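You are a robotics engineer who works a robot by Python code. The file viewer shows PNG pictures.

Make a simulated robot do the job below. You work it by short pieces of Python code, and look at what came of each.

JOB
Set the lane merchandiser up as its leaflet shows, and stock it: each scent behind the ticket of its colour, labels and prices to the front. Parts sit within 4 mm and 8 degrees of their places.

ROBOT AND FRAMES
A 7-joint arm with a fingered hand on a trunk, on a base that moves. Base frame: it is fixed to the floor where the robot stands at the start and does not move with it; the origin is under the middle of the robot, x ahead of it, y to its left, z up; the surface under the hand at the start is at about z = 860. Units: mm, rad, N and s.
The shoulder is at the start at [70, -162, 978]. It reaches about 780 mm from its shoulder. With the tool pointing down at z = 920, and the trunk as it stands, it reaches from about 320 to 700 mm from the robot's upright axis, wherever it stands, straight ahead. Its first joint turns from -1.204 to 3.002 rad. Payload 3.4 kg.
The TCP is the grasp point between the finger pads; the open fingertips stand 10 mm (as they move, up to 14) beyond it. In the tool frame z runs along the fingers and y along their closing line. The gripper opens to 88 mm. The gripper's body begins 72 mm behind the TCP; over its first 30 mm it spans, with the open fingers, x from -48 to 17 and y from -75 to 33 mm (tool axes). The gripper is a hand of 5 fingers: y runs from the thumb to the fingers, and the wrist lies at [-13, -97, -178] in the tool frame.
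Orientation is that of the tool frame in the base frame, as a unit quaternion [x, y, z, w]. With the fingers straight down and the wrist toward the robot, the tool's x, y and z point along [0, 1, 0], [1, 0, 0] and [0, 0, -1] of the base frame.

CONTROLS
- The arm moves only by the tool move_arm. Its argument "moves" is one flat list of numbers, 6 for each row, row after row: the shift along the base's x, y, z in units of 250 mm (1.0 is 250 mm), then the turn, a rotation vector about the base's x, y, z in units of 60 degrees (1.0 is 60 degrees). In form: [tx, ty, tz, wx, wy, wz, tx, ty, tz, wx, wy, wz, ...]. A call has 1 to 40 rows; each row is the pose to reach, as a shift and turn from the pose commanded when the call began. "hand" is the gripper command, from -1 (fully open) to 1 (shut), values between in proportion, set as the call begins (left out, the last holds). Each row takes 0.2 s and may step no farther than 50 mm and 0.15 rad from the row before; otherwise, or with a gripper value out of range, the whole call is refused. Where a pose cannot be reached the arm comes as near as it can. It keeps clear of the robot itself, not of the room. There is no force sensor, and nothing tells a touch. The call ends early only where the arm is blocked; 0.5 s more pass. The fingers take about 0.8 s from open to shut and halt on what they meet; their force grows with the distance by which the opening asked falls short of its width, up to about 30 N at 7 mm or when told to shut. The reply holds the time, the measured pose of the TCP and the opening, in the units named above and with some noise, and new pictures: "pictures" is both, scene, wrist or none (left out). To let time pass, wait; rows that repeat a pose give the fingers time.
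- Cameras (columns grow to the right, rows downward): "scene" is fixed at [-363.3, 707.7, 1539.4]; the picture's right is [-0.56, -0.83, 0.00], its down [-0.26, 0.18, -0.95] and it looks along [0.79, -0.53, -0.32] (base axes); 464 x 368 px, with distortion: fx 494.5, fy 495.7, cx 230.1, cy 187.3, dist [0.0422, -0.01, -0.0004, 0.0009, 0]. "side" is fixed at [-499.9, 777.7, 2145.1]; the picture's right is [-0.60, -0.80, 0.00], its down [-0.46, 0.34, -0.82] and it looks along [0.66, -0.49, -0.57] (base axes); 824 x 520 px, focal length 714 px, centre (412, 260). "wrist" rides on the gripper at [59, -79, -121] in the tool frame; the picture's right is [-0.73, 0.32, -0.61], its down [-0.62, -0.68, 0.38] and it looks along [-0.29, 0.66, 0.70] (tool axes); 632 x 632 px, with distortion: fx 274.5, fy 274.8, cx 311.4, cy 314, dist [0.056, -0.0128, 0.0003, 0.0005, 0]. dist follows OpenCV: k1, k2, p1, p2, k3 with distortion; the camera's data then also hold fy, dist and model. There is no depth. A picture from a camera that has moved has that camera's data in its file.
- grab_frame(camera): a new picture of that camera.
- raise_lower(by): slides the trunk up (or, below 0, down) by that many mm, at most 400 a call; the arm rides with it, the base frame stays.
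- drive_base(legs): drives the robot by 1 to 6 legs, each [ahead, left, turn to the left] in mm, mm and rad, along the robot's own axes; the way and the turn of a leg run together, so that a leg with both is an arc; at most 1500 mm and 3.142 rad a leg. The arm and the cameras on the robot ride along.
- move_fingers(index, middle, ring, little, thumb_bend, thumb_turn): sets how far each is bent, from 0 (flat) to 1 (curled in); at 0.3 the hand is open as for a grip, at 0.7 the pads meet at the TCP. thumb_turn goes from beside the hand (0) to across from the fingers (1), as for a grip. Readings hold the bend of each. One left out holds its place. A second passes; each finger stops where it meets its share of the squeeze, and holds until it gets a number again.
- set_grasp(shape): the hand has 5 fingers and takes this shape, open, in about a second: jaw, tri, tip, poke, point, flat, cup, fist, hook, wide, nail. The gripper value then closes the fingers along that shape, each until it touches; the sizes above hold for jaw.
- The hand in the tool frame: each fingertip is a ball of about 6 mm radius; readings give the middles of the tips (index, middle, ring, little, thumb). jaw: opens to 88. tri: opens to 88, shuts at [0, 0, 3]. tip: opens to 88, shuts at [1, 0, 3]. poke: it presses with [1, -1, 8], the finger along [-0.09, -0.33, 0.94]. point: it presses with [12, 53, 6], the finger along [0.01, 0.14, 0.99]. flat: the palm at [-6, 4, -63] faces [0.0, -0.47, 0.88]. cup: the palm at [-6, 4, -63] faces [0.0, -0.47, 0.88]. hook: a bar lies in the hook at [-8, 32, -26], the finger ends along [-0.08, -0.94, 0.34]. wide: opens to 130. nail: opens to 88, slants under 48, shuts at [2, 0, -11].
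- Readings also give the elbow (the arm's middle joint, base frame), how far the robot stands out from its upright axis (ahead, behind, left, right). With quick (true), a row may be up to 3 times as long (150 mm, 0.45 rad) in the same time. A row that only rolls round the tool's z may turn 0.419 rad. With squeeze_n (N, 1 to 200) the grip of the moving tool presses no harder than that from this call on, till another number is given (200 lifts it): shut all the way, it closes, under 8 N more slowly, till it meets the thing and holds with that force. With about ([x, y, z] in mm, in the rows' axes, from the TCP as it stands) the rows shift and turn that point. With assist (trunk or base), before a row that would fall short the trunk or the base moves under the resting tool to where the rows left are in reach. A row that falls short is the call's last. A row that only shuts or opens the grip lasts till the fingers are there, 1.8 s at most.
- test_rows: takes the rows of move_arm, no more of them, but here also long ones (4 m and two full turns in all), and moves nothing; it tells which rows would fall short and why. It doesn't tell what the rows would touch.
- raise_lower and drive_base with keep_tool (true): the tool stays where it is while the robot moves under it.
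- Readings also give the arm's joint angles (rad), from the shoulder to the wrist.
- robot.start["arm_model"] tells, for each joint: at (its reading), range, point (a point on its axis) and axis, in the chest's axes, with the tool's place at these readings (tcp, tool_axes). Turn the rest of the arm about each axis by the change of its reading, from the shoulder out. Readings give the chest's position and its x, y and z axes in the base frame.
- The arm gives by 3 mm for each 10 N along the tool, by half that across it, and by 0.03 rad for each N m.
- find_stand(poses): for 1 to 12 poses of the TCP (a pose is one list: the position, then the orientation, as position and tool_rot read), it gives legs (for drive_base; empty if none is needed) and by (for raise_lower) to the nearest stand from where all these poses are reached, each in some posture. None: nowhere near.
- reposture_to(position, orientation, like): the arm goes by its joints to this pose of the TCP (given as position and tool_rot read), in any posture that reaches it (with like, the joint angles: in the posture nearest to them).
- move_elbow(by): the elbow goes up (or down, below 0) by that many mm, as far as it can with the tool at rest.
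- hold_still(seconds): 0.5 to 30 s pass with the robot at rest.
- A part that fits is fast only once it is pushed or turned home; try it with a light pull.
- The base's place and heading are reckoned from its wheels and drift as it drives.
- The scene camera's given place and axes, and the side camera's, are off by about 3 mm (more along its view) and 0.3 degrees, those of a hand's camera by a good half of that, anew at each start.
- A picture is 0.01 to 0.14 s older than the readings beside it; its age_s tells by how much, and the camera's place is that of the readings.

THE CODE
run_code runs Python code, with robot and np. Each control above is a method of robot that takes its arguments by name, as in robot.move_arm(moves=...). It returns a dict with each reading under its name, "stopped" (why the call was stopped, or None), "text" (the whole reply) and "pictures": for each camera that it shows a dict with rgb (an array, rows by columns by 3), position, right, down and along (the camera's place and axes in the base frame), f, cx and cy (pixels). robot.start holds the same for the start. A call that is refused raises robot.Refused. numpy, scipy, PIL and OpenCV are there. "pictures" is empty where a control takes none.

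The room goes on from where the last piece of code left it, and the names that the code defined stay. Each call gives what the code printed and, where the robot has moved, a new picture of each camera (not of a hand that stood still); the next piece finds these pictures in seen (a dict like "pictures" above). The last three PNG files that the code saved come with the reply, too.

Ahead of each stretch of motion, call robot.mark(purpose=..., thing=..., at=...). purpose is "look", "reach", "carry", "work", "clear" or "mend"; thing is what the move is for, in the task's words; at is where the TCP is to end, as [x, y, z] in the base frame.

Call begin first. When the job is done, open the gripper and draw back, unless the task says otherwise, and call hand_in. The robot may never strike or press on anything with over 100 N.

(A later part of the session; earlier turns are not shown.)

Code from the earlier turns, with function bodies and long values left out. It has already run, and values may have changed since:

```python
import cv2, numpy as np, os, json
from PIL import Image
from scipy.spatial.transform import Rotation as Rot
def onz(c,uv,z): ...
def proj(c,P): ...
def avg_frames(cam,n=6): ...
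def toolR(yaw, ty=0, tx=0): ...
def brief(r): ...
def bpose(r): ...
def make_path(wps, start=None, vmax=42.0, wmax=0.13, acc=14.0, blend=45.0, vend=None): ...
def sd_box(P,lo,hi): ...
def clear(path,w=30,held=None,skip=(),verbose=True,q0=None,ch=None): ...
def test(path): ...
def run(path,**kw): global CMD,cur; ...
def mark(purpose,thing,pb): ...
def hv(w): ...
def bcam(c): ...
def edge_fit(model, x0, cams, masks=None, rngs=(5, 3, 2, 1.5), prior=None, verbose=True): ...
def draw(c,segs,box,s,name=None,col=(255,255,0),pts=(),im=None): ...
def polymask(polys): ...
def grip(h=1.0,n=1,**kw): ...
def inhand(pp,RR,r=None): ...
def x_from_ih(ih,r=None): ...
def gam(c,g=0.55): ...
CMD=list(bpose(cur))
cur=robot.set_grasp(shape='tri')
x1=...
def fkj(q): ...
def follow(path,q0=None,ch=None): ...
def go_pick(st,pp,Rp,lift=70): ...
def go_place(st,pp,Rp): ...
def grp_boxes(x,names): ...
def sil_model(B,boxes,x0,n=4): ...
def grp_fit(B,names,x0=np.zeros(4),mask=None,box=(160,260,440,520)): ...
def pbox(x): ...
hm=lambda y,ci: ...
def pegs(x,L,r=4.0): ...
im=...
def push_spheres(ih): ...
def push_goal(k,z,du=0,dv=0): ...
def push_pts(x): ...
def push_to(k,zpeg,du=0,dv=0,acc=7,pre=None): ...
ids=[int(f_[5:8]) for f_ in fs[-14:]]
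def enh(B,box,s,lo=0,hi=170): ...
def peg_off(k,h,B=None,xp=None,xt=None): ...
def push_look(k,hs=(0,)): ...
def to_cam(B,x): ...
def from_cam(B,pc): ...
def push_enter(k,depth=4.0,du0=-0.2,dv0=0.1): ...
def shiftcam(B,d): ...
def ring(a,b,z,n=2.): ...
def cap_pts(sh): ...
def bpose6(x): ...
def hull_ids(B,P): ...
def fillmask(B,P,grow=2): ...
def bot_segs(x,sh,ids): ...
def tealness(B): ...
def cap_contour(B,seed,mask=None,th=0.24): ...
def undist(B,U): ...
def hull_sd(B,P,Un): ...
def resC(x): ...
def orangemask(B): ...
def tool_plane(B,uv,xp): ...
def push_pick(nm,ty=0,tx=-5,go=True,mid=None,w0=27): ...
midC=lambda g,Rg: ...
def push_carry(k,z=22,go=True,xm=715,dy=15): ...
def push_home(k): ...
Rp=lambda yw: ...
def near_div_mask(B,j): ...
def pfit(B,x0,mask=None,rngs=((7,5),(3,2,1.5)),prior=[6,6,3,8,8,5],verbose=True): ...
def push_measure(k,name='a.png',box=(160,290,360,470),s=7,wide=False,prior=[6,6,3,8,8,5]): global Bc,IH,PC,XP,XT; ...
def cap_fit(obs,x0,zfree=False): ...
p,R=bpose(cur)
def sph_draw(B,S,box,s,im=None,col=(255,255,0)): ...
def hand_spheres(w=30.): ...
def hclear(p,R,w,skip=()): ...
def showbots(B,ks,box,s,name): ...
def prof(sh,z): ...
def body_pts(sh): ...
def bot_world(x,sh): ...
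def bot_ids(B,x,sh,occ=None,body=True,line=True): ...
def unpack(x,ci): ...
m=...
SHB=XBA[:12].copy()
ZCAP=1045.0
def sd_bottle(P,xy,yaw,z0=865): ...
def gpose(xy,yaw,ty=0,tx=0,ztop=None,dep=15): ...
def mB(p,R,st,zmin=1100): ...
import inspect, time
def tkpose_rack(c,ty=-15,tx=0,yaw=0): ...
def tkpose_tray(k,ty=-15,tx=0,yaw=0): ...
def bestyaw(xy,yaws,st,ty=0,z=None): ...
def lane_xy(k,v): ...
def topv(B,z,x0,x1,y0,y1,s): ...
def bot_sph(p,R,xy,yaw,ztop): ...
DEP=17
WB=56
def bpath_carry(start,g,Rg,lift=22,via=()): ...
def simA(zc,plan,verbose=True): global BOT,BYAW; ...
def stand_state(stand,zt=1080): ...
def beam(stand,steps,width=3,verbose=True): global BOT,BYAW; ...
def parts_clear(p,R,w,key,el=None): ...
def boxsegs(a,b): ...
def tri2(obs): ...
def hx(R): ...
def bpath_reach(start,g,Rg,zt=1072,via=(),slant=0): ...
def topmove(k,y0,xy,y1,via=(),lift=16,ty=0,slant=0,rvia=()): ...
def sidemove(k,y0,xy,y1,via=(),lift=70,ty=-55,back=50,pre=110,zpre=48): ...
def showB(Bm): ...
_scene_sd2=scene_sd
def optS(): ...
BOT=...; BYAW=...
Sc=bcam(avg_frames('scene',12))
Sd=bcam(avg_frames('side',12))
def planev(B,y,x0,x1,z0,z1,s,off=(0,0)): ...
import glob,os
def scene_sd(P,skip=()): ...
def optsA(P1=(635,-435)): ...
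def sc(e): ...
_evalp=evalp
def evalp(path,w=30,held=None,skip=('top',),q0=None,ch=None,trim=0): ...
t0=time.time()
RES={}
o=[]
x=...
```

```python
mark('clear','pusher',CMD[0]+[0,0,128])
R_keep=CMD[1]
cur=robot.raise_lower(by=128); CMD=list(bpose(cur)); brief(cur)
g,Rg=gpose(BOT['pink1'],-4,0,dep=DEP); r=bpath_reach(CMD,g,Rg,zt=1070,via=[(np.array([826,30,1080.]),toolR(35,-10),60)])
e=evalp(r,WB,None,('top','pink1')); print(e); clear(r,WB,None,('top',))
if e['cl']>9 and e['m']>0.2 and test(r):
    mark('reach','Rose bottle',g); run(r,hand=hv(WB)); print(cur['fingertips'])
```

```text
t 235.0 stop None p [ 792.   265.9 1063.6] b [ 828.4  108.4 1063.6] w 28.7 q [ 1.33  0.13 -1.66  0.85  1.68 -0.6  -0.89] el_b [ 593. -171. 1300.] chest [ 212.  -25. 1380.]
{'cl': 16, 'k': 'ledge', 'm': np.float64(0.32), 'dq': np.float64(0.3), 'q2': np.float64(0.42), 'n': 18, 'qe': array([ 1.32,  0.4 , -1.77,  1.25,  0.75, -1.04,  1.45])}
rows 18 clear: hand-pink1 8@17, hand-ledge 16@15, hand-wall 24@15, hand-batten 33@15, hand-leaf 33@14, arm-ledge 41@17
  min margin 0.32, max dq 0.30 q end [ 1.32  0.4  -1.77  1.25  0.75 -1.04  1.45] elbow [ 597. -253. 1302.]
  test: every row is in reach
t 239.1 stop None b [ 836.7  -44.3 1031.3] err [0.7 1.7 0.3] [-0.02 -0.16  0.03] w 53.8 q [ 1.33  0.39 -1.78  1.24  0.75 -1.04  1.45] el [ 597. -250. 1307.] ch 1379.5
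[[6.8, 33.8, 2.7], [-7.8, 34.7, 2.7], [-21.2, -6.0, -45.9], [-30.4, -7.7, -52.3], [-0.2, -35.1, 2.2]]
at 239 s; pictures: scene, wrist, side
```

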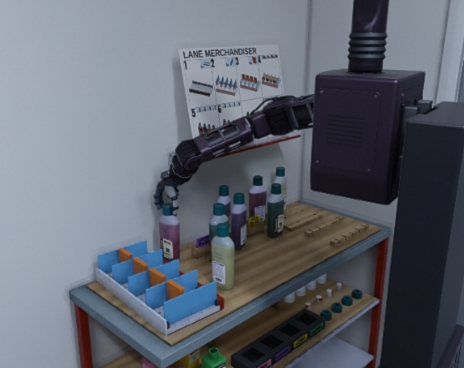

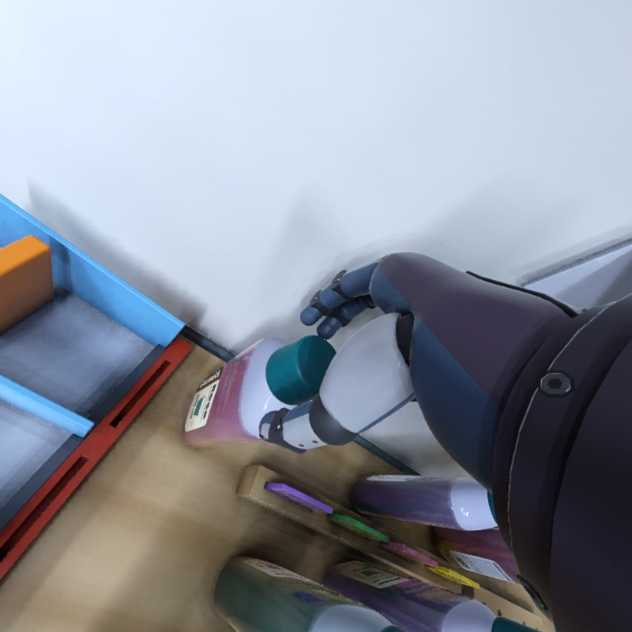

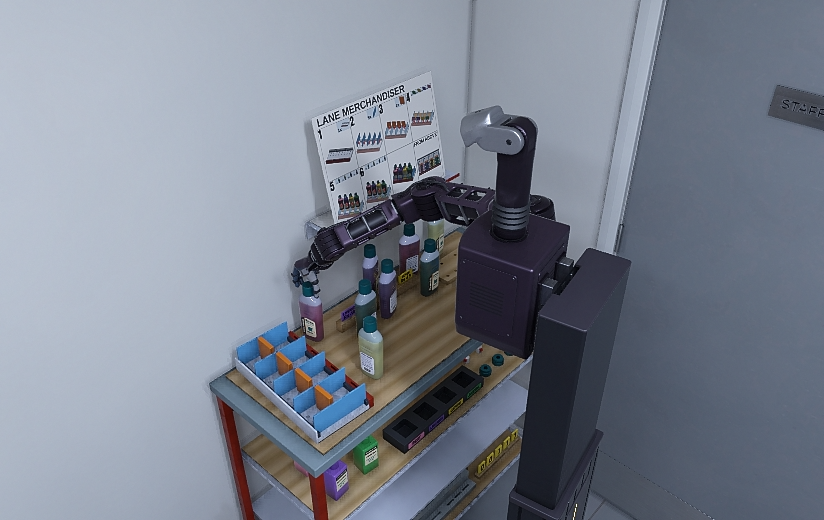

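```python
Bw=bcam(avg_frames('wrist',4)); B_pre=Bw
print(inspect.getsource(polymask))
HB=polymask([(632,290),(580,312),(520,278),(440,256),(396,249),(372,260),(340,266),(305,296),(297,322),(315,336),(330,342),(333,352),(322,372),(316,394),(296,402),(270,408),(256,420),(258,440),(290,454),(330,449),(352,441),(415,405),(430,450),(490,500),(510,580),(535,632),(632,632)]) 
x=np.r_[BOT['pink1'],ZCAP,BYAW['pink1']]
print(cap_fit([(Bw,HB)],x))
ids=bot_ids(Bw,x,SHB,HB); x1=edge_fit(lambda x,ci:bot_segs(x,SHB,ids),x,[Bw],[HB],prior=[5,5,1.5,6])
im=draw(gam(Bw,.8),bot_segs(x1,SHB,bot_ids(Bw,x1,SHB,HB)),(165,260,400,470),5); m=cv2.resize(HB[260:470,165:400].astype(np.uint8),None,fx=5,fy=5,interpolation=0)
cv2.drawContours(im,cv2.findContours(m,0,1)[0],-1,(255,0,0),1); Image.fromarray(im).save('a.png')
p,R=bpose(cur); print(R.T@(x1[:3]-p))
```

```text
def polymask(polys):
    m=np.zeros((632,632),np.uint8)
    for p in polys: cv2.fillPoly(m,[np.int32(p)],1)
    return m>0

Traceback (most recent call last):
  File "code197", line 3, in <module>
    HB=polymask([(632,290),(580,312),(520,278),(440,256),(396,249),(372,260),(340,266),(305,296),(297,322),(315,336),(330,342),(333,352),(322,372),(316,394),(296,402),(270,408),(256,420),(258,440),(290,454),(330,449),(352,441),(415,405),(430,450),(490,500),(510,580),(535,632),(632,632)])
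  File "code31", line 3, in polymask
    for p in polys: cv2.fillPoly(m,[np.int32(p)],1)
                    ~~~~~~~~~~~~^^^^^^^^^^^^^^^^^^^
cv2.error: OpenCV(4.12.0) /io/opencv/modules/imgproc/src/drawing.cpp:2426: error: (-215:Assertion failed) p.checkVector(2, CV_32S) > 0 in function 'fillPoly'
at 239 s; pictures: none, as the robot has not moved
```

```python
HB=polymask([[(632,290),(580,312),(520,278),(440,256),(396,249),(372,260),(340,266),(305,296),(297,322),(315,336),(330,342),(333,352),(322,372),(316,394),(296,402),(270,408),(256,420),(258,440),(290,454),(330,449),(352,441),(415,405),(430,450),(490,500),(510,580),(535,632),(632,632)]]) 
x=np.r_[BOT['pink1'],ZCAP,BYAW['pink1']]
print(cap_fit([(Bw,HB)],x),cap_fit([(Bw,HB)],x,True))
ids=bot_ids(Bw,x,SHB,HB); x1=edge_fit(lambda x,ci:bot_segs(x,SHB,ids),x,[Bw],[HB],prior=[5,5,1.5,6])
im=draw(gam(Bw,.8),bot_segs(x1,SHB,bot_ids(Bw,x1,SHB,HB)),(165,260,400,470),5); m=cv2.resize(HB[260:470,165:400].astype(np.uint8),None,fx=5,fy=5,interpolation=0)
cv2.drawContours(im,cv2.findContours(m,0,1)[0],-1,(255,0,0),1); Image.fromarray(im).save('a.png')
p,R=bpose(cur); print(R.T@(x1[:3]-p))
```

```text
(array([ 836.83,  -47.82, 1045.  ]), np.float64(0.34878923021059904)) (array([ 838.42,  -48.73, 1042.27]), np.float64(0.29173224147232624))
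fit [ 836.61  -46.89 1045.56  103.56] sd [0.1  0.09 0.22 0.26] n 147 med 0.21
[ -2.58   0.11 -14.26]
at 239 s; pictures: a.png
```

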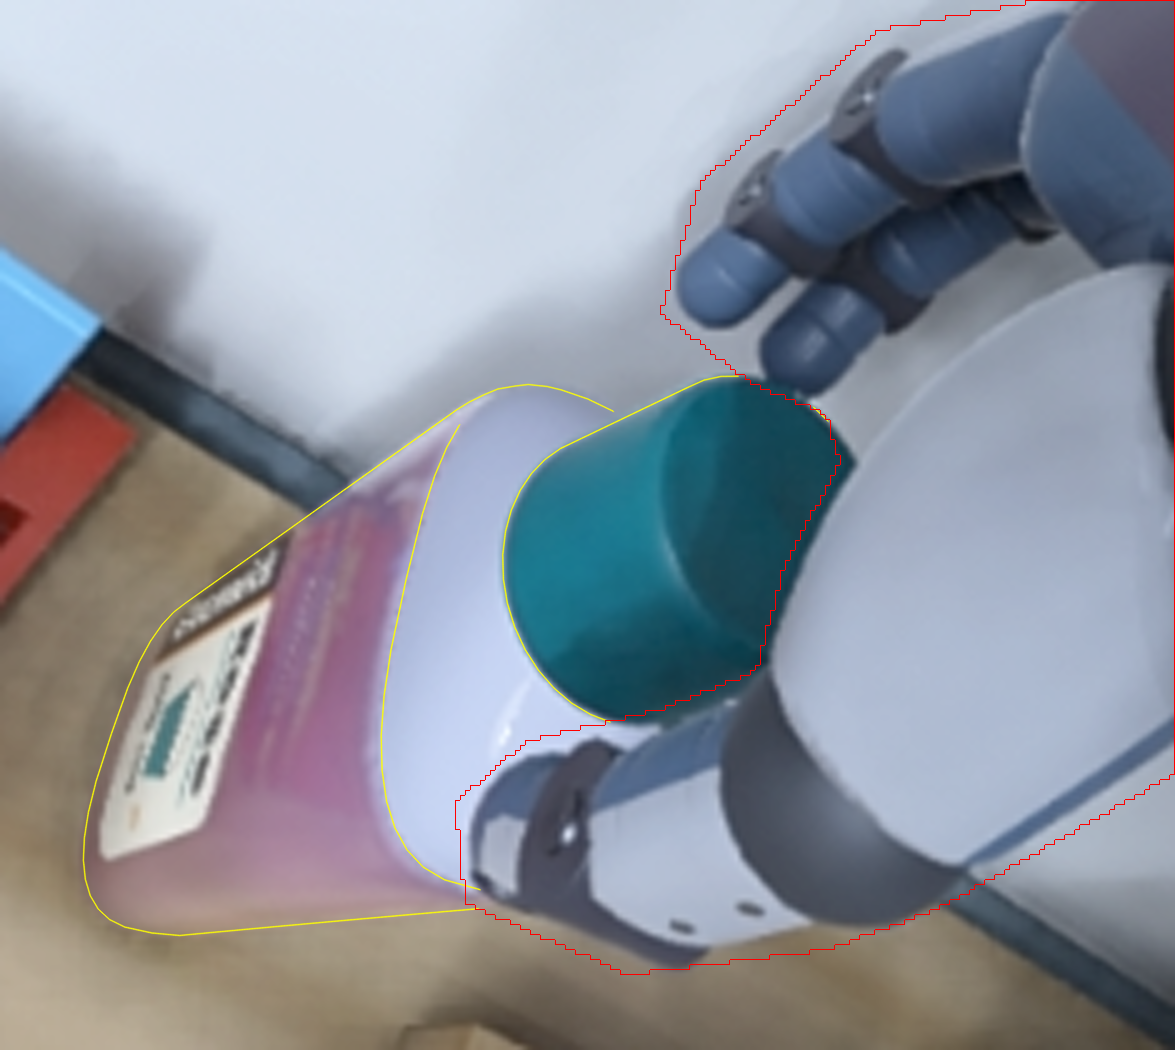

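```python
BOT['pink1']=list(x1[:2]); BYAW['pink1']=x1[3]; XB=np.r_[x1,0,0]
mark('reach','Rose bottle',CMD[0]+CMD[1]@[-2.2,0,0])
gq=(CMD[0]+CMD[1]@[-2.2,0,0],CMD[1]); run([gq,gq,gq],hand=1.0,squeeze_n=10); print(cur['fingertips'],cur['bend'])
def botfit(B,x0,mask,prior=[4,4,2,6,4,4],rngs=(5,3,2,1.5),verbose=True,line=True):
    x=np.array(x0,float)
    for i,rg in enumerate((rngs[:2],rngs[2:])):
        ids=bot_ids(B,x,SHB,mask,line=line); x=edge_fit(lambda x,ci:bot_segs(x,SHB,ids),x,[B],[mask],prior=prior,rngs=rg,verbose=verbose and i==1)
    return x
def botshow(B,x,mask,box=(165,260,400,470),s=5,name='a.png',extra=()):
    im=draw(gam(B,.8),bot_segs(x,SHB,bot_ids(B,x,SHB,mask))+list(extra),box,s); m=cv2.resize(mask[box[1]:box[3],box[0]:box[2]].astype(np.uint8),None,fx=s,fy=s,interpolation=0)
    cv2.drawContours(im,cv2.findContours(m,0,1)[0],-1,(255,0,0),1)
    if name: Image.fromarray(im).save(name)
    return im
Bw=bcam(avg_frames('wrist',4)); x2=botfit(Bw,XB,HB); botshow(Bw,x2,HB)
```

```text
t 240.2 stop None b [ 837.4  -46.9 1030.5] err [ 1.6  1.3 -0.5] [-0.02 -0.16  0.03] w 33.3 q [ 1.33  0.4  -1.78  1.25  0.75 -1.04  1.45] el [ 596. -252. 1304.] ch 1379.5
[[6.6, 20.4, 2.9], [-8.0, 20.3, 3.3], [-21.2, -6.0, -45.9], [-30.4, -7.7, -52.3], [-0.2, -24.5, 2.2]] [0.57, 0.56, 0.95, 0.96, 0.54, 1.0]
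fit [ 836.55  -46.81 1047.84  102.97   -0.47    1.14] sd [0.22 0.13 0.36 0.3  0.08 0.04] n 161 med 0.22
at 240 s; pictures: scene, wrist, side, a.png
```

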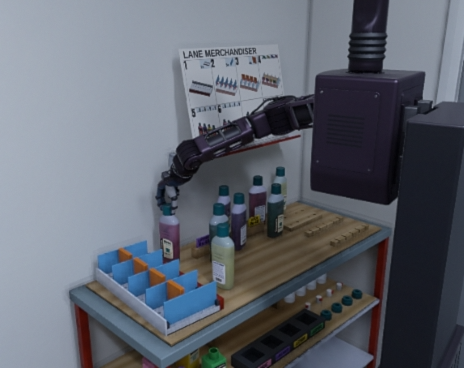

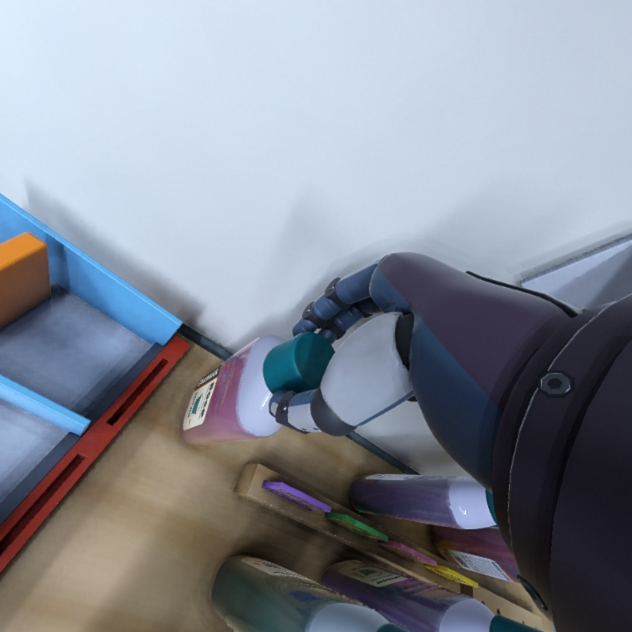

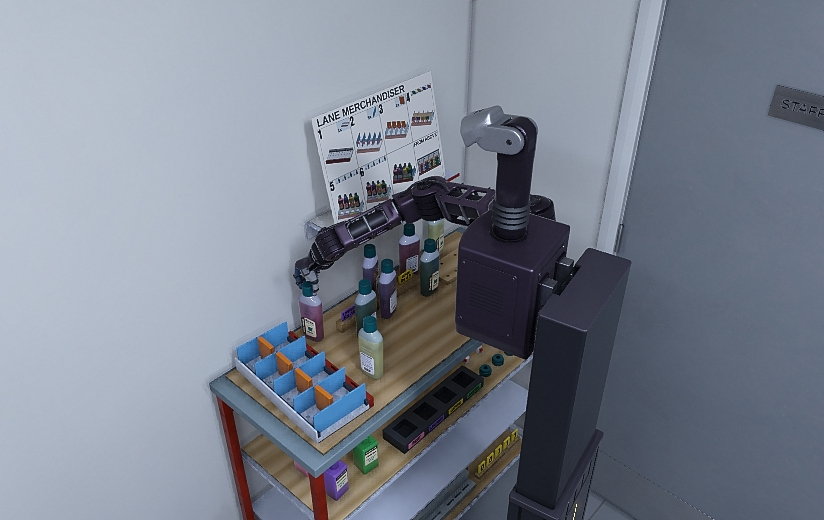

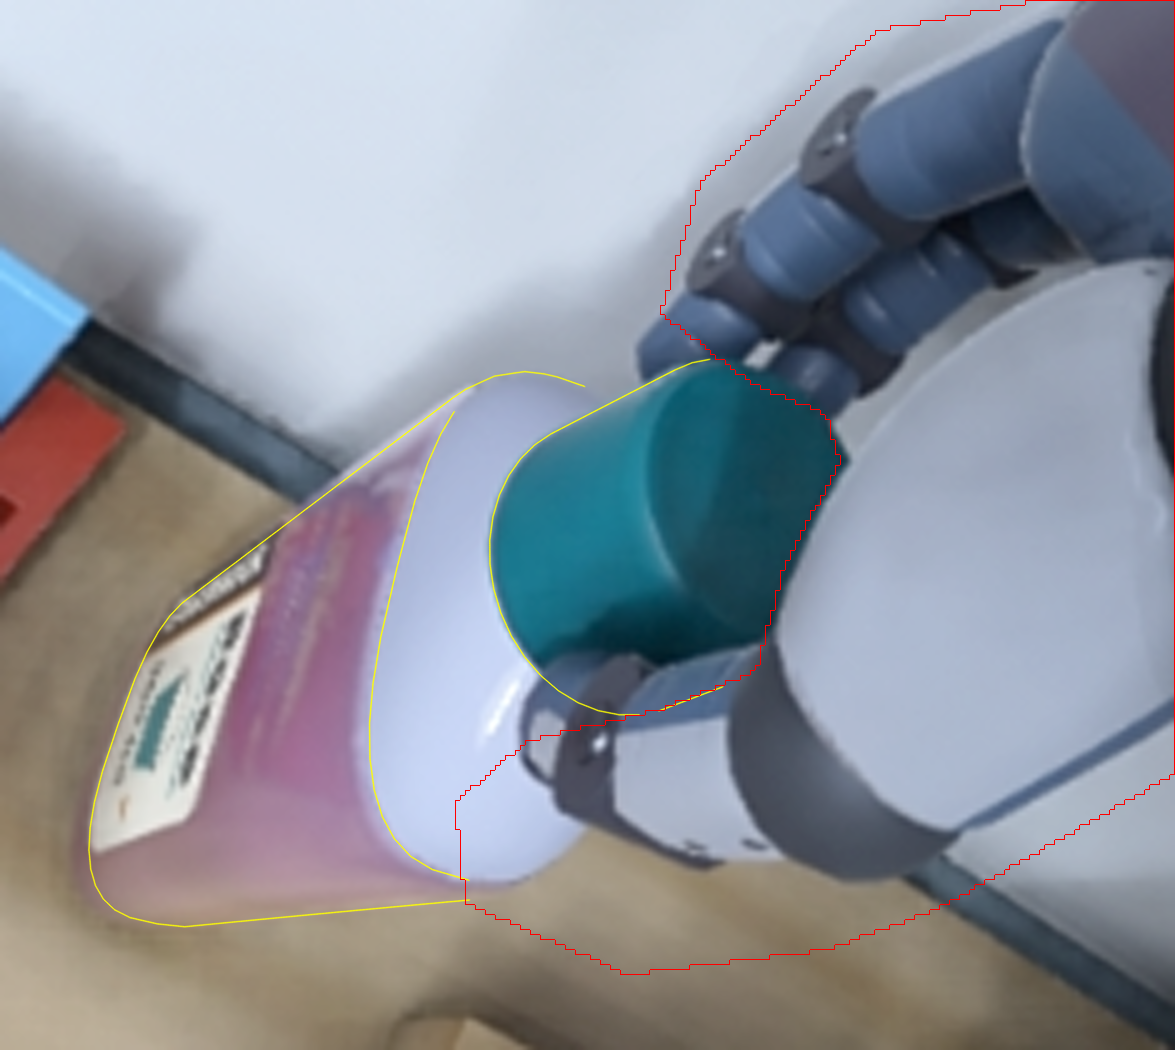

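```python
def X5(pts,box=(165,260),s=5): return [(box[0]+X/s-0.5,box[1]+Y/s-0.5) for X,Y in pts]
HBC=polymask([[(632,290),(580,312),(520,278),(440,256),(396,249),(372,260)]+X5([(860,75),(790,130),(700,210),(660,290),(625,350),(640,390),(690,352),(735,345),(800,375),(850,420),(840,470),(790,560),(755,640),(660,650),(570,640),(510,690),(510,760),(560,825),(700,880),(860,895),(990,840)])+[(415,403),(430,450),(490,500),(510,580),(535,632),(632,632)]])
B_ref=Bw; P_ref=bpose(cur); IHB=inhand(*bpose6(XB))
s,Rs=gpose((640,-435),62,0,dep=DEP)
mark('carry','Rose bottle',s)
run([(CMD[0]+[0,0,dz],CMD[1]) for dz in(2.5,8,14,17)]); print(cur['fingertips'],cur['bend'])
Bw=bcam(avg_frames('wrist',4))
a=cv2.resize(gam(B_ref,.8)['rgb'][290:460,170:360],None,fx=4,fy=4,interpolation=cv2.INTER_CUBIC); b=cv2.resize(gam(Bw,.8)['rgb'][290:460,170:360],None,fx=4,fy=4,interpolation=cv2.INTER_CUBIC)
Image.fromarray(np.vstack([np.hstack([a,b]),np.hstack([np.clip(128+2*(a.astype(int)-b),0,255).astype(np.uint8),botshow(Bw,x_from_ih(IHB),HBC,(170,290,360,460),4,None)])])).save('a.png')
```

```text
t 241.5 stop None b [ 837.5  -49.7 1048.4] err [ 1.7 -1.5  0.4] [ 0.05 -0.25  0.03] w 26.5 q [ 1.36  0.42 -1.76  1.29  0.77 -1.07  1.44] el [ 597. -259. 1311.] ch 1379.5
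[[6.8, 18.6, 3.2], [-7.0, 18.7, 2.2], [-20.4, -5.7, -52.3], [-30.5, -7.0, -57.6], [-0.2, -22.0, 3.6]] [0.59, 0.59, 1.0, 1.0, 0.56, 1.0]
at 241 s; pictures: scene, wrist, side, a.png
```

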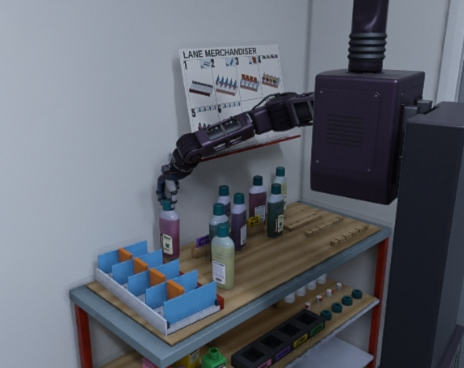

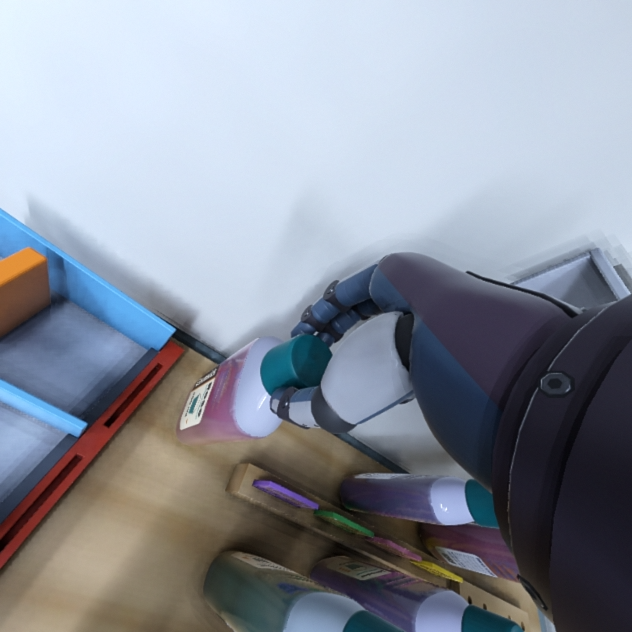

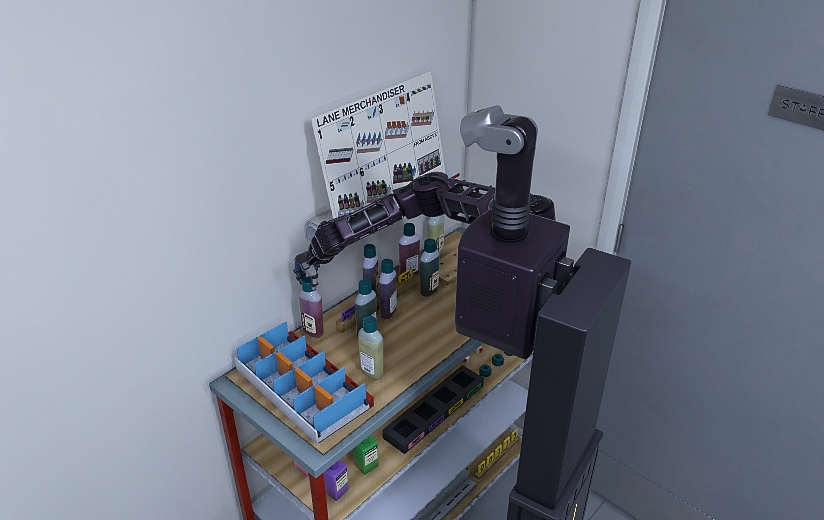

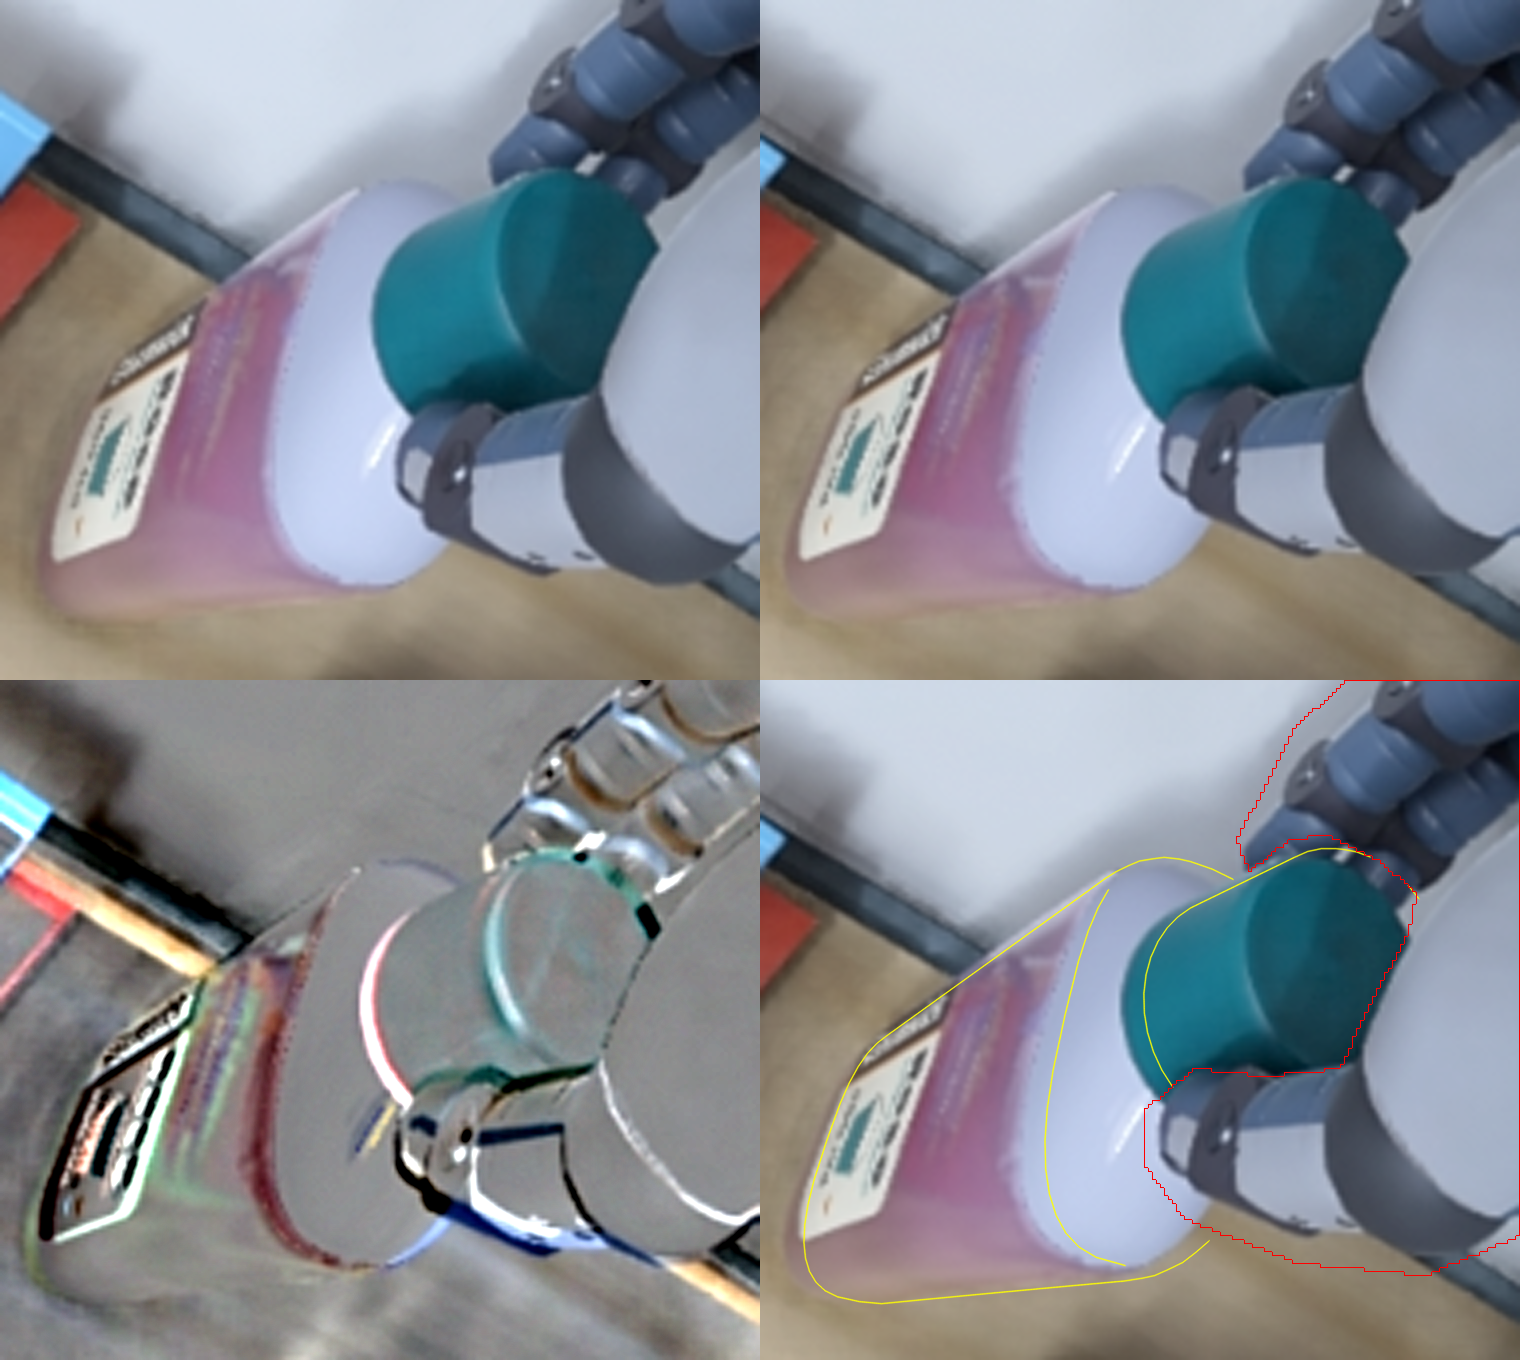

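```python
def lowcarry(k,xy,y1,via=(),ty=0,lift=17,dep=DEP,dz=0.5,go=True,y0=None,skip=(),mincl=9):
    s,Rs=gpose(xy,y1,ty,dep=dep); s=s+[0,0,dz]
    w=[(gpose(v[:2],v[2],ty,dep=dep)[0]+[0,0,lift],toolR(v[2],ty),v[3] if len(v)>3 else 40) for v in via]+[(s+[0,0,lift],Rs,min(12,lift*.6)),(s,Rs)]
    pre=[]
    if CMD[0][2]<s[2]+lift-6: pre=[(CMD[0]+[0,0,2.5],CMD[1])]; w=[(np.r_[CMD[0][:2],s[2]+lift],CMD[1],min(10,lift*.5))]+w
    c=pre+make_path(w,start=pre[0] if pre else CMD,acc=10,vmax=34,vend=(10,6))
    held=bot_sph(*CMD,BOT[k],BYAW[k],ZCAP+CMD[0][2]-s[2]); e=_evalp(c[1:],30,held,('top',k)+tuple(skip)); print(e); clear(c,30,held,('top',k))
    if go and e['cl']>=mincl and e['m']>0.15 and test(c):
        turn=np.degrees(Rot.from_matrix(Rs@CMD[1].T).as_rotvec()[2])
        mark('carry',NAME[k[:-1]]+' bottle',s); run(c); BOT[k]=list(xy); BYAW[k]+=turn; print(cur['fingertips']); return True
NAME={'pink':'Rose','purp':'Lavender','yel':'Lemon','green':'Jasmine'}
lowcarry('pink1',(640,-435),62,via=[(728,-62,20),(662,-120,48),(652,-260,52)])
```

```text
{'cl': 9, 'k': 'ledge', 'm': np.float64(0.13), 'dq': np.float64(0.43), 'q2': np.float64(1.56), 'n': 20, 'qe': array([ 1.65,  1.51, -2.29,  1.42,  2.53, -0.76, -1.62])}
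rows 21 clear: hand-ledge 9@1, held-green1 22@5, held-rail 26@0, held-yel1 28@7, hand-leaf 32@0, hand-green1 32@9
  min margin 0.13, max dq 0.43 q end [ 1.65  1.51 -2.29  1.42  2.53 -0.76 -1.62] elbow [ 393. -508. 1363.]
at 241 s; pictures: none, as the robot has not moved
```

```python
def lowpath(k,xy,y1,via=(),ty=0,lift=17,dep=DEP,dz=0.5):
    s,Rs=gpose(xy,y1,ty,dep=dep); s=s+[0,0,dz]
    w=[(gpose(v[:2],v[2],ty,dep=dep)[0]+[0,0,lift],toolR(v[2],ty),v[3] if len(v)>3 else 40) for v in via]+[(s+[0,0,lift],Rs,min(12,lift*.6)),(s,Rs)]
    pre=[]
    if CMD[0][2]<s[2]+lift-6: pre=[(CMD[0]+[0,0,2.5],CMD[1])]; w=[(np.r_[CMD[0][:2],s[2]+lift],CMD[1],min(10,lift*.5))]+w
    return pre+make_path(w,start=pre[0] if pre else CMD,acc=10,vmax=34,vend=(10,6)),bot_sph(*CMD,BOT[k],BYAW[k],ZCAP+CMD[0][2]-s[2])
o=[]
for ya in(0,10,20):
  for yb in(15,30,45):
    for yc in(10,25,40,55,70):
      for xm in(645,672):
        via=[(760,-48,ya*.4),(715,-66,ya+5),(664,-122,yb),(xm,-270,yc)]
        c,held=lowpath('pink1',(640,-435),62,via); e=_evalp(c[1:],30,held,('top','pink1'))
        if e: o.append((min((e['cl']-1)/13,(e['m']-0.05)/0.25,(0.62-e['dq'])/0.25),via,e))
o.sort(key=lambda x:-x[0])
for x in o[:6]: print(round(x[0],2),*x[1:])
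```

```text
0.48 [(760, -48, 8.0), (715, -66, 25), (664, -122, 45), (672, -270, 40)] {'cl': 13, 'k': 'ledge', 'm': np.float64(0.21), 'dq': np.float64(0.5), 'q2': np.float64(1.56), 'n': 20, 'qe': array([ 1.64,  1.51, -2.29,  1.42,  2.53, -0.76, -1.62])}
0.44 [(760, -48, 4.0), (715, -66, 15), (664, -122, 45), (645, -270, 40)] {'cl': 13, 'k': 'ledge', 'm': np.float64(0.23), 'dq': np.float64(0.51), 'q2': np.float64(1.57), 'n': 21, 'qe': array([ 1.65,  1.51, -2.3 ,  1.42,  2.54, -0.76, -1.62])}
0.44 [(760, -48, 8.0), (715, -66, 25), (664, -122, 45), (645, -270, 40)] {'cl': 13, 'k': 'ledge', 'm': np.float64(0.26), 'dq': np.float64(0.51), 'q2': np.float64(1.57), 'n': 20, 'qe': array([ 1.65,  1.51, -2.29,  1.42,  2.53, -0.76, -1.62])}
0.4 [(760, -48, 0.0), (715, -66, 5), (664, -122, 45), (645, -270, 40)] {'cl': 14, 'k': 'ledge', 'm': np.float64(0.17), 'dq': np.float64(0.52), 'q2': np.float64(1.57), 'n': 22, 'qe': array([ 1.66,  1.51, -2.31,  1.42,  2.54, -0.76, -1.62])}
0.4 [(760, -48, 4.0), (715, -66, 15), (664, -122, 45), (672, -270, 40)] {'cl': 13, 'k': 'ledge', 'm': np.float64(0.18), 'dq': np.float64(0.52), 'q2': np.float64(1.56), 'n': 21, 'qe': array([ 1.64,  1.51, -2.29,  1.42,  2.53, -0.76, -1.62])}
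0.4 [(760, -48, 8.0), (715, -66, 25), (664, -122, 30), (672, -270, 40)] {'cl': 12, 'k': 'ledge', 'm': np.float64(0.26), 'dq': np.float64(0.52), 'q2': np.float64(1.56), 'n': 20, 'qe': array([ 1.62,  1.51, -2.27,  1.42,  2.53, -0.76, -1.62])}
at 241 s; pictures: none, as the robot has not moved
```

```python
def lowpath(k,xy,y1,via=(),ty=0,lift=17,dep=DEP,dz=0.5,vmax=34):
    s,Rs=gpose(xy,y1,ty,dep=dep); s=s+[0,0,dz]
    w=[(gpose(v[:2],v[2],ty,dep=dep)[0]+[0,0,lift],toolR(v[2],ty),v[3] if len(v)>3 else 40) for v in via]+[(s+[0,0,lift],Rs,min(12,lift*.6)),(s,Rs)]
    pre=[]
    if CMD[0][2]<s[2]+lift-6: pre=[(CMD[0]+[0,0,2.5],CMD[1])]; w=[(np.r_[CMD[0][:2],s[2]+lift],CMD[1],min(10,lift*.5))]+w
    return pre+make_path(w,start=pre[0] if pre else CMD,acc=10,vmax=vmax,wmax=0.13*vmax/40,vend=(10,6)),bot_sph(*CMD,BOT[k],BYAW[k],ZCAP+CMD[0][2]-s[2])
def lowcarry(k,xy,y1,via=(),go=True,skip=(),mincl=9,**kw):
    c,held=lowpath(k,xy,y1,via,**kw); e=_evalp(c[1:],30,held,('top',k)+tuple(skip)); print(e); clear(c,30,held,('top',k))
    if go and e['cl']>=mincl and e['m']>0.15 and test(c):
        turn=np.degrees(Rot.from_matrix(c[-1][1]@CMD[1].T).as_rotvec()[2])
        mark('carry',NAME[k[:-1]]+' bottle',c[-1][0]); run(c); BOT[k]=list(xy); BYAW[k]+=turn; print(cur['fingertips']); return True
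lowcarry('pink1',(640,-435),62,via=[(760,-48,8),(715,-66,25),(664,-122,45),(648,-270,42)],vmax=29)
```

```text
{'cl': 12, 'k': 'ledge', 'm': np.float64(0.24), 'dq': np.float64(0.42), 'q2': np.float64(1.57), 'n': 24, 'qe': array([ 1.64,  1.51, -2.29,  1.42,  2.53, -0.76, -1.62])}
rows 25 clear: hand-ledge 12@1, held-green1 25@8, held-rail 25@0, hand-green1 29@11, held-yel1 29@9, hand-leaf 33@0
  min margin 0.24, max dq 0.42 q end [ 1.64  1.51 -2.29  1.42  2.53 -0.76 -1.62] elbow [ 393. -508. 1363.]
  test: every row is in reach
t 246.9 stop None b [ 639.5 -436.4 1033.7] err [-0.5 -1.4  2.2] [ 0.04  0.11 -0.01] w 27.6 q [ 1.53  1.52 -2.15  1.43  2.5  -0.77 -1.59] el [ 389. -508. 1364.] ch 1378.1
[[6.8, 18.6, 3.2], [-8.3, 18.5, 2.2], [-20.5, -4.2, -54.5], [-31.8, -4.3, -58.9], [0.1, -21.9, 1.5]]
at 247 s; pictures: scene, wrist, side
```

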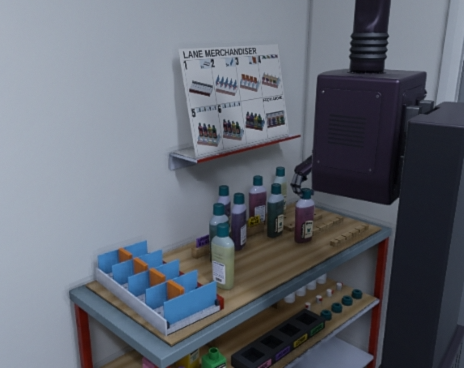

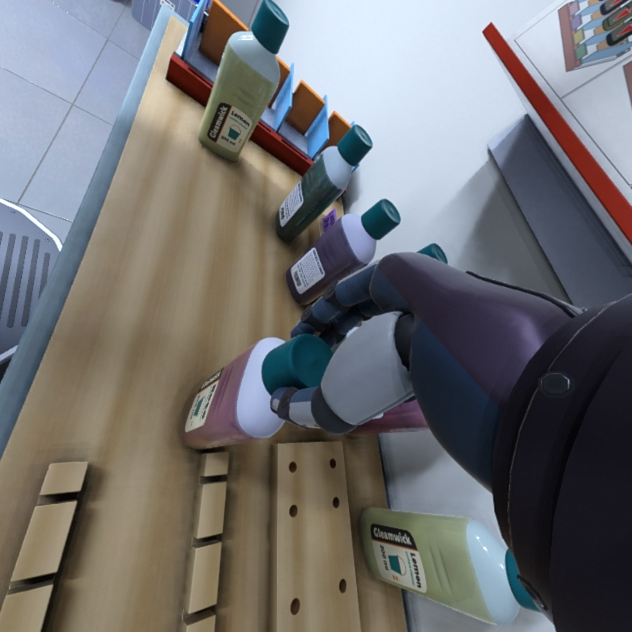

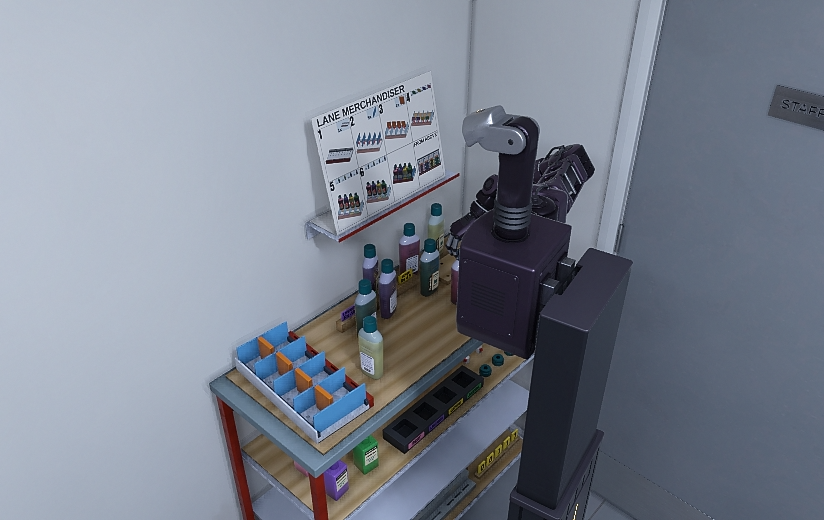

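```python
Bw=bcam(avg_frames('wrist',4)); B_p1=Bw
xi=x_from_ih(IHB); print(xi.round(1)); x2=botfit(Bw,np.r_[xi[:2],ZCAP,xi[3:]],HBC,prior=[4,4,1,5,2,2],rngs=(3,2.5,2,1.5))
for uv in[(201,453),(228,451),(88,461),(50,463),(277,443),(343,441)]: print(uv,onz(Bw,uv,882).round())
for k in('yel1','green1','purp1','yel2'):
    x=np.r_[BOT[k],ZCAP,BYAW[k]]; print(k,x.round(1),end=' '); xf=botfit(Bw,x,HBC,prior=[5,5,1,6],rngs=(4,3,2,1.5))
im=showbots(Bw,['yel1','green1','purp1','yel2'],(150,0,632,632),2,None); draw(Bw,bot_segs(x2,SHB,bot_ids(Bw,x2,SHB,HBC)),(150,0,632,632),2,'a.png',im=im)
```

```text
[ 639.3 -437.1 1048.8  169.5    0.1   -0.2]
fit [ 637.98 -435.77 1045.26  165.33    0.51    1.77] sd [0.12 0.09 0.19 0.19 0.05 0.07] n 180 med 0.17
(201, 453) [ 638. -473.  882.]
(228, 451) [ 662. -472.  882.]
(88, 461) [ 562. -472.  882.]
(50, 463) [ 542. -472.  882.]
(277, 443) [ 714. -468.  882.]
(343, 441) [ 808. -469.  882.]
yel1 [ 620.   -52.4 1045.   -84.5] fit [ 620.03  -53.07 1043.57  -84.36] sd [0.08 0.43 0.14 0.84] n 252 med 0.23
green1 [ 735.3 -149.4 1045.     3.7] fit [ 734.9  -150.53 1044.01    4.48] sd [0.17 0.3  0.13 0.3 ] n 255 med 0.15
purp1 [ 757.1 -255.4 1045.    19.3] fit [ 756.68 -255.92 1043.99   18.36] sd [0.15 0.17 0.11 0.44] n 218 med 0.11
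yel2 [ 851.2 -569.  1045.   188. ] fit [ 851.86 -571.69 1043.74  189.51] sd [0.31 0.12 0.17 0.35] n 191 med 0.2
at 247 s; pictures: a.png
```

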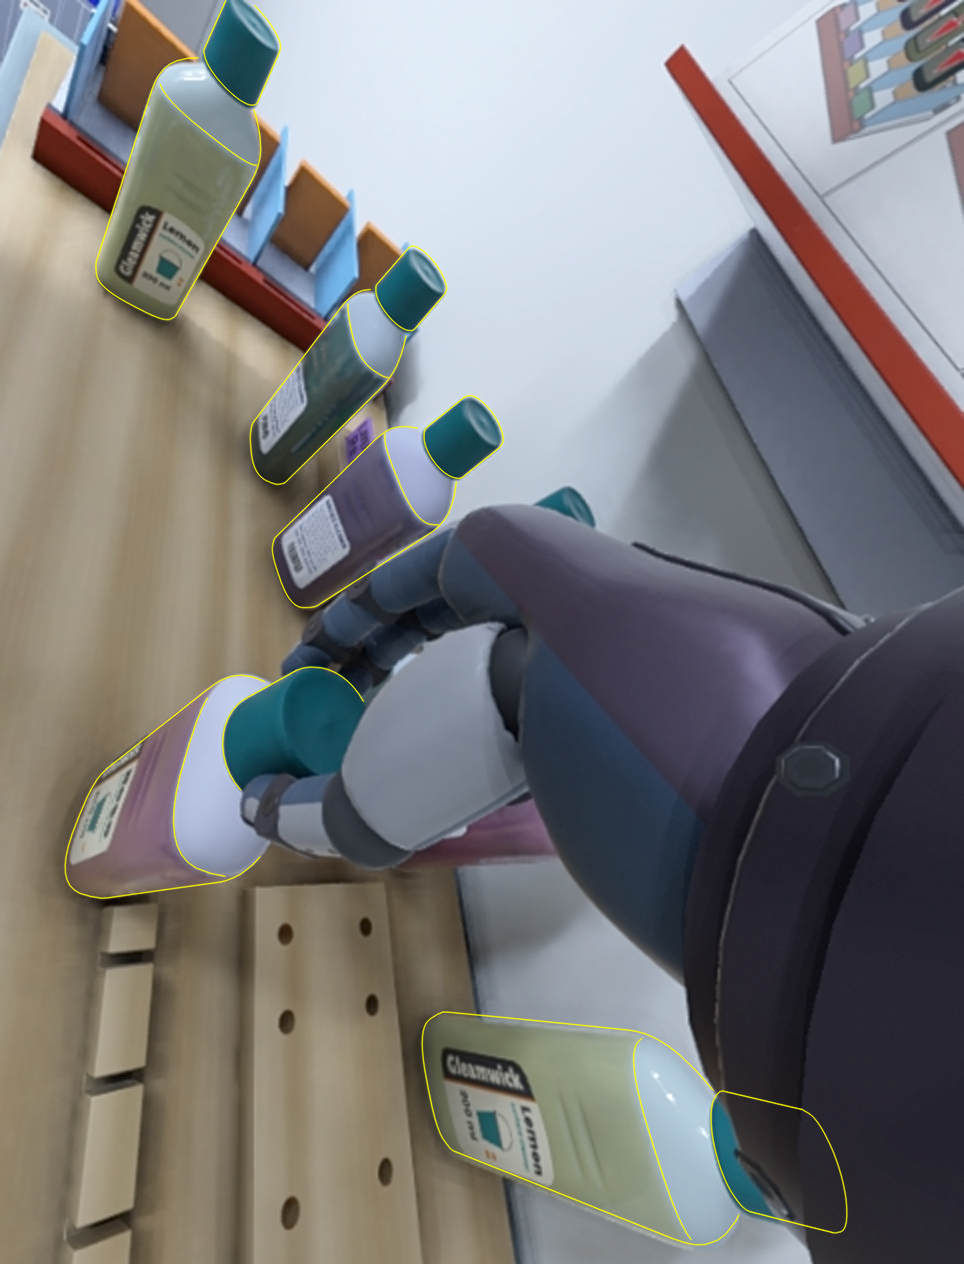

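```python
_scene_sd3=scene_sd
def scene_sd(P,skip=()):
    d=_scene_sd3(P,skip)
    if 'rack' in d: d['rack']=np.minimum(sd_box(P,[540,-690,860],[564,-470,892]),sd_box(P,[637,-690,860],[663,-470,892]))
    return d
BOT['pink1']=[638.5,-436]; BYAW['pink1']=166; BOT['purp1']=[756.8,-255.5]; BOT['green1']=[735,-150]; BOT['yel1']=[620,-52.6]; BOT['yel2']=[851.5,-570.5]; BYAW['yel2']=189
evalp=_evalp
def try_moves(opts,n=5,skip=()):
    o=[]
    for tag,(k,fn) in opts:
        r,c,xy,turn=fn(CMD); e1=evalp(r,WB,None,('top',k))
        if e1 is None: continue
        e1['cl']=evalp(r[3:],WB,None,('top',k),follow(r[:3])[-1][0])['cl']
        e2=evalp(c[1:],30,bot_sph(*r[-1],BOT[k],BYAW[k],ZCAP),('top',k)+skip,e1['qe'])
        if e2: o.append((min(min((e['cl']-1)/12,(e['m']-0.05)/0.25,(0.62-e['dq'])/0.25) for e in(e1,e2)),tag,e1,e2,r))
    o.sort(key=lambda x:-x[0])
    for s,tag,e1,e2,r in o[:n]: print('  %.2f'%s,tag,*['| cl %d %s m %.2f dq %.2f q2 %.2f n %d'%(e['cl'],e['k'],e['m'],e['dq'],e['q2'],e['n']) for e in(e1,e2)],e2['qe'])
    return o
o=try_moves([((y0,y1,ty),topmove('purp1',y0,(640,-357),y1,ty=ty,slant=1,via=[(700,-285,(y0*2+y1)/3)])) for y0 in(42,50,58) for y1 in(-15,-5,5) for ty in(0,-8)],8)
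```

```text
0.75 (42, -15, 0) | cl 20 pink1 m 0.39 dq 0.39 q2 1.58 n 12 | cl 10 bar m 0.34 dq 0.34 q2 1.52 n 13 [ 1.36  1.49 -2.04  2.15  0.36 -0.94  1.66]
  0.75 (42, -5, 0) | cl 20 pink1 m 0.39 dq 0.39 q2 1.58 n 12 | cl 10 bar m 0.37 dq 0.33 q2 1.56 n 12 [ 1.39  1.53 -2.07  2.12  0.38 -0.77  1.48]
  0.75 (42, 5, 0) | cl 20 pink1 m 0.39 dq 0.39 q2 1.58 n 12 | cl 10 bar m 0.39 dq 0.34 q2 1.59 n 10 [ 1.45  1.56 -2.12  2.08  0.45 -0.62  1.25]
  0.75 (50, -15, -8) | cl 23 pink1 m 0.39 dq 0.40 q2 1.59 n 12 | cl 10 bar m 0.27 dq 0.29 q2 1.45 n 14 [ 1.28  1.42 -1.95  2.16  0.38 -1.13  1.61]
  0.75 (50, -5, -8) | cl 23 pink1 m 0.39 dq 0.40 q2 1.59 n 12 | cl 10 bar m 0.33 dq 0.28 q2 1.50 n 13 [ 1.3   1.47 -1.98  2.16  0.35 -0.97  1.46]
  0.75 (50, 5, 0) | cl 17 pink1 m 0.39 dq 0.29 q2 1.58 n 12 | cl 10 bar m 0.33 dq 0.41 q2 1.59 n 11 [ 1.51  1.56 -2.18  2.08  0.45 -0.62  1.25]
  0.75 (50, 5, -8) | cl 23 pink1 m 0.39 dq 0.40 q2 1.59 n 12 | cl 10 bar m 0.36 dq 0.30 q2 1.54 n 11 [ 1.33  1.52 -2.02  2.13  0.35 -0.81  1.29]
  0.75 (58, -15, -8) | cl 21 pink1 m 0.39 dq 0.30 q2 1.59 n 12 | cl 10 bar m 0.28 dq 0.39 q2 1.45 n 15 [ 1.32  1.42 -1.99  2.16  0.38 -1.12  1.62]
at 247 s; pictures: none, as the robot has not moved
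```

```python
def brelease(k):
    mark('clear',NAME[k[:-1]]+' bottle',CMD[0]+[0,0,40]); grip(hv(WB))
def breach(k,r,mincl=9):
    e=evalp(r[3:],WB,None,('top',k),follow(r[:3])[-1][0]); print(e); clear(r,WB,None,('top',k))
    if e['cl']>=mincl and e['m']>0.15 and test(r):
        mark('reach',NAME[k[:-1]]+' bottle',r[-1][0]); run(r,hand=hv(WB)); return True
def blook(k,box=(165,260,400,470),s=4,zt=None):
    global Bw,XB
    Bw=bcam(avg_frames('wrist',4)); x=np.r_[BOT[k],ZCAP if zt is None else zt,BYAW[k]]
    xc,m_=cap_fit([(Bw,HB)],x); print('cap',xc.round(1),round(m_,2)); x[:2]=xc[:2]*.7+x[:2]*.3
    x=botfit(Bw,x,HB,prior=[5,5,1.5,6],rngs=(4,3,2,1.5)); XB=np.r_[x,0,0]; BOT[k]=list(x[:2]); BYAW[k]=x[3]; botshow(Bw,x,HB,box,s)
    p,R=bpose(cur); d=R.T@(x[:3]-[0,0,DEP]-p)-[0,0,3]; print('grip point in tool',d.round(1)); return d
o=try_moves([(0,topmove('purp1',48,(640,-357),-14,slant=1,via=[(700,-285,27)]))])
brelease('pink1')
if breach('purp1',o[0][4]): d=blook('purp1')
```

```text
0.75 0 | cl 18 pink1 m 0.39 dq 0.32 q2 1.58 n 12 | cl 10 bar m 0.34 dq 0.42 q2 1.52 n 14 [ 1.4   1.5  -2.09  2.14  0.36 -0.92  1.65]
t 248.8 stop None b [ 637.9 -437.1 1032.4] err [-2.1 -2.1  0.9] [ 0.04  0.11 -0.01] w 56.7 q [ 1.52  1.52 -2.15  1.43  2.5  -0.77 -1.59] el [ 388. -507. 1361.] ch 1379.2
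  tips [[8.4, 33.0, 2.3], [-7.7, 34.7, 2.9], [-21.3, -6.3, -46.0], [-31.0, -7.5, -51.8], [0.0, -34.8, 3.6]] [0.44, 0.45, 0.95, 0.96, 0.44, 1.0]
{'cl': 18, 'k': 'ledge', 'm': np.float64(0.39), 'dq': np.float64(0.32), 'q2': np.float64(1.53), 'n': 9, 'qe': array([ 1.48,  1.09, -2.06,  1.52,  1.88, -0.39, -0.48])}
rows 12 clear: hand-pink1 8@0, hand-ledge 18@9, hand-green1 31@7, hand-purp2 35@11, hand-leaf 36@10, hand-green2 48@0
  min margin 0.39, max dq 0.32 q end [ 1.48  1.09 -2.06  1.52  1.88 -0.39 -0.48] elbow [ 507. -443. 1350.]
  test: every row is in reach
t 251.9 stop None b [ 757.  -255.1 1030.7] err [ 0.2  0.4 -0.3] [-0.05 -0.1   0.05] w 56.7 q [ 1.45  1.09 -2.01  1.52  1.86 -0.4  -0.46] el [ 503. -442. 1348.] ch 1381.2
cap [ 757.  -257.1 1045. ] 0.51
fit [ 756.95 -256.72 1044.29   18.95] sd [0.1  0.05 0.17 0.25] n 180 med 0.13
grip point in tool [-1.  -1.3  0.4]
at 252 s; pictures: scene, wrist, side, a.png
```

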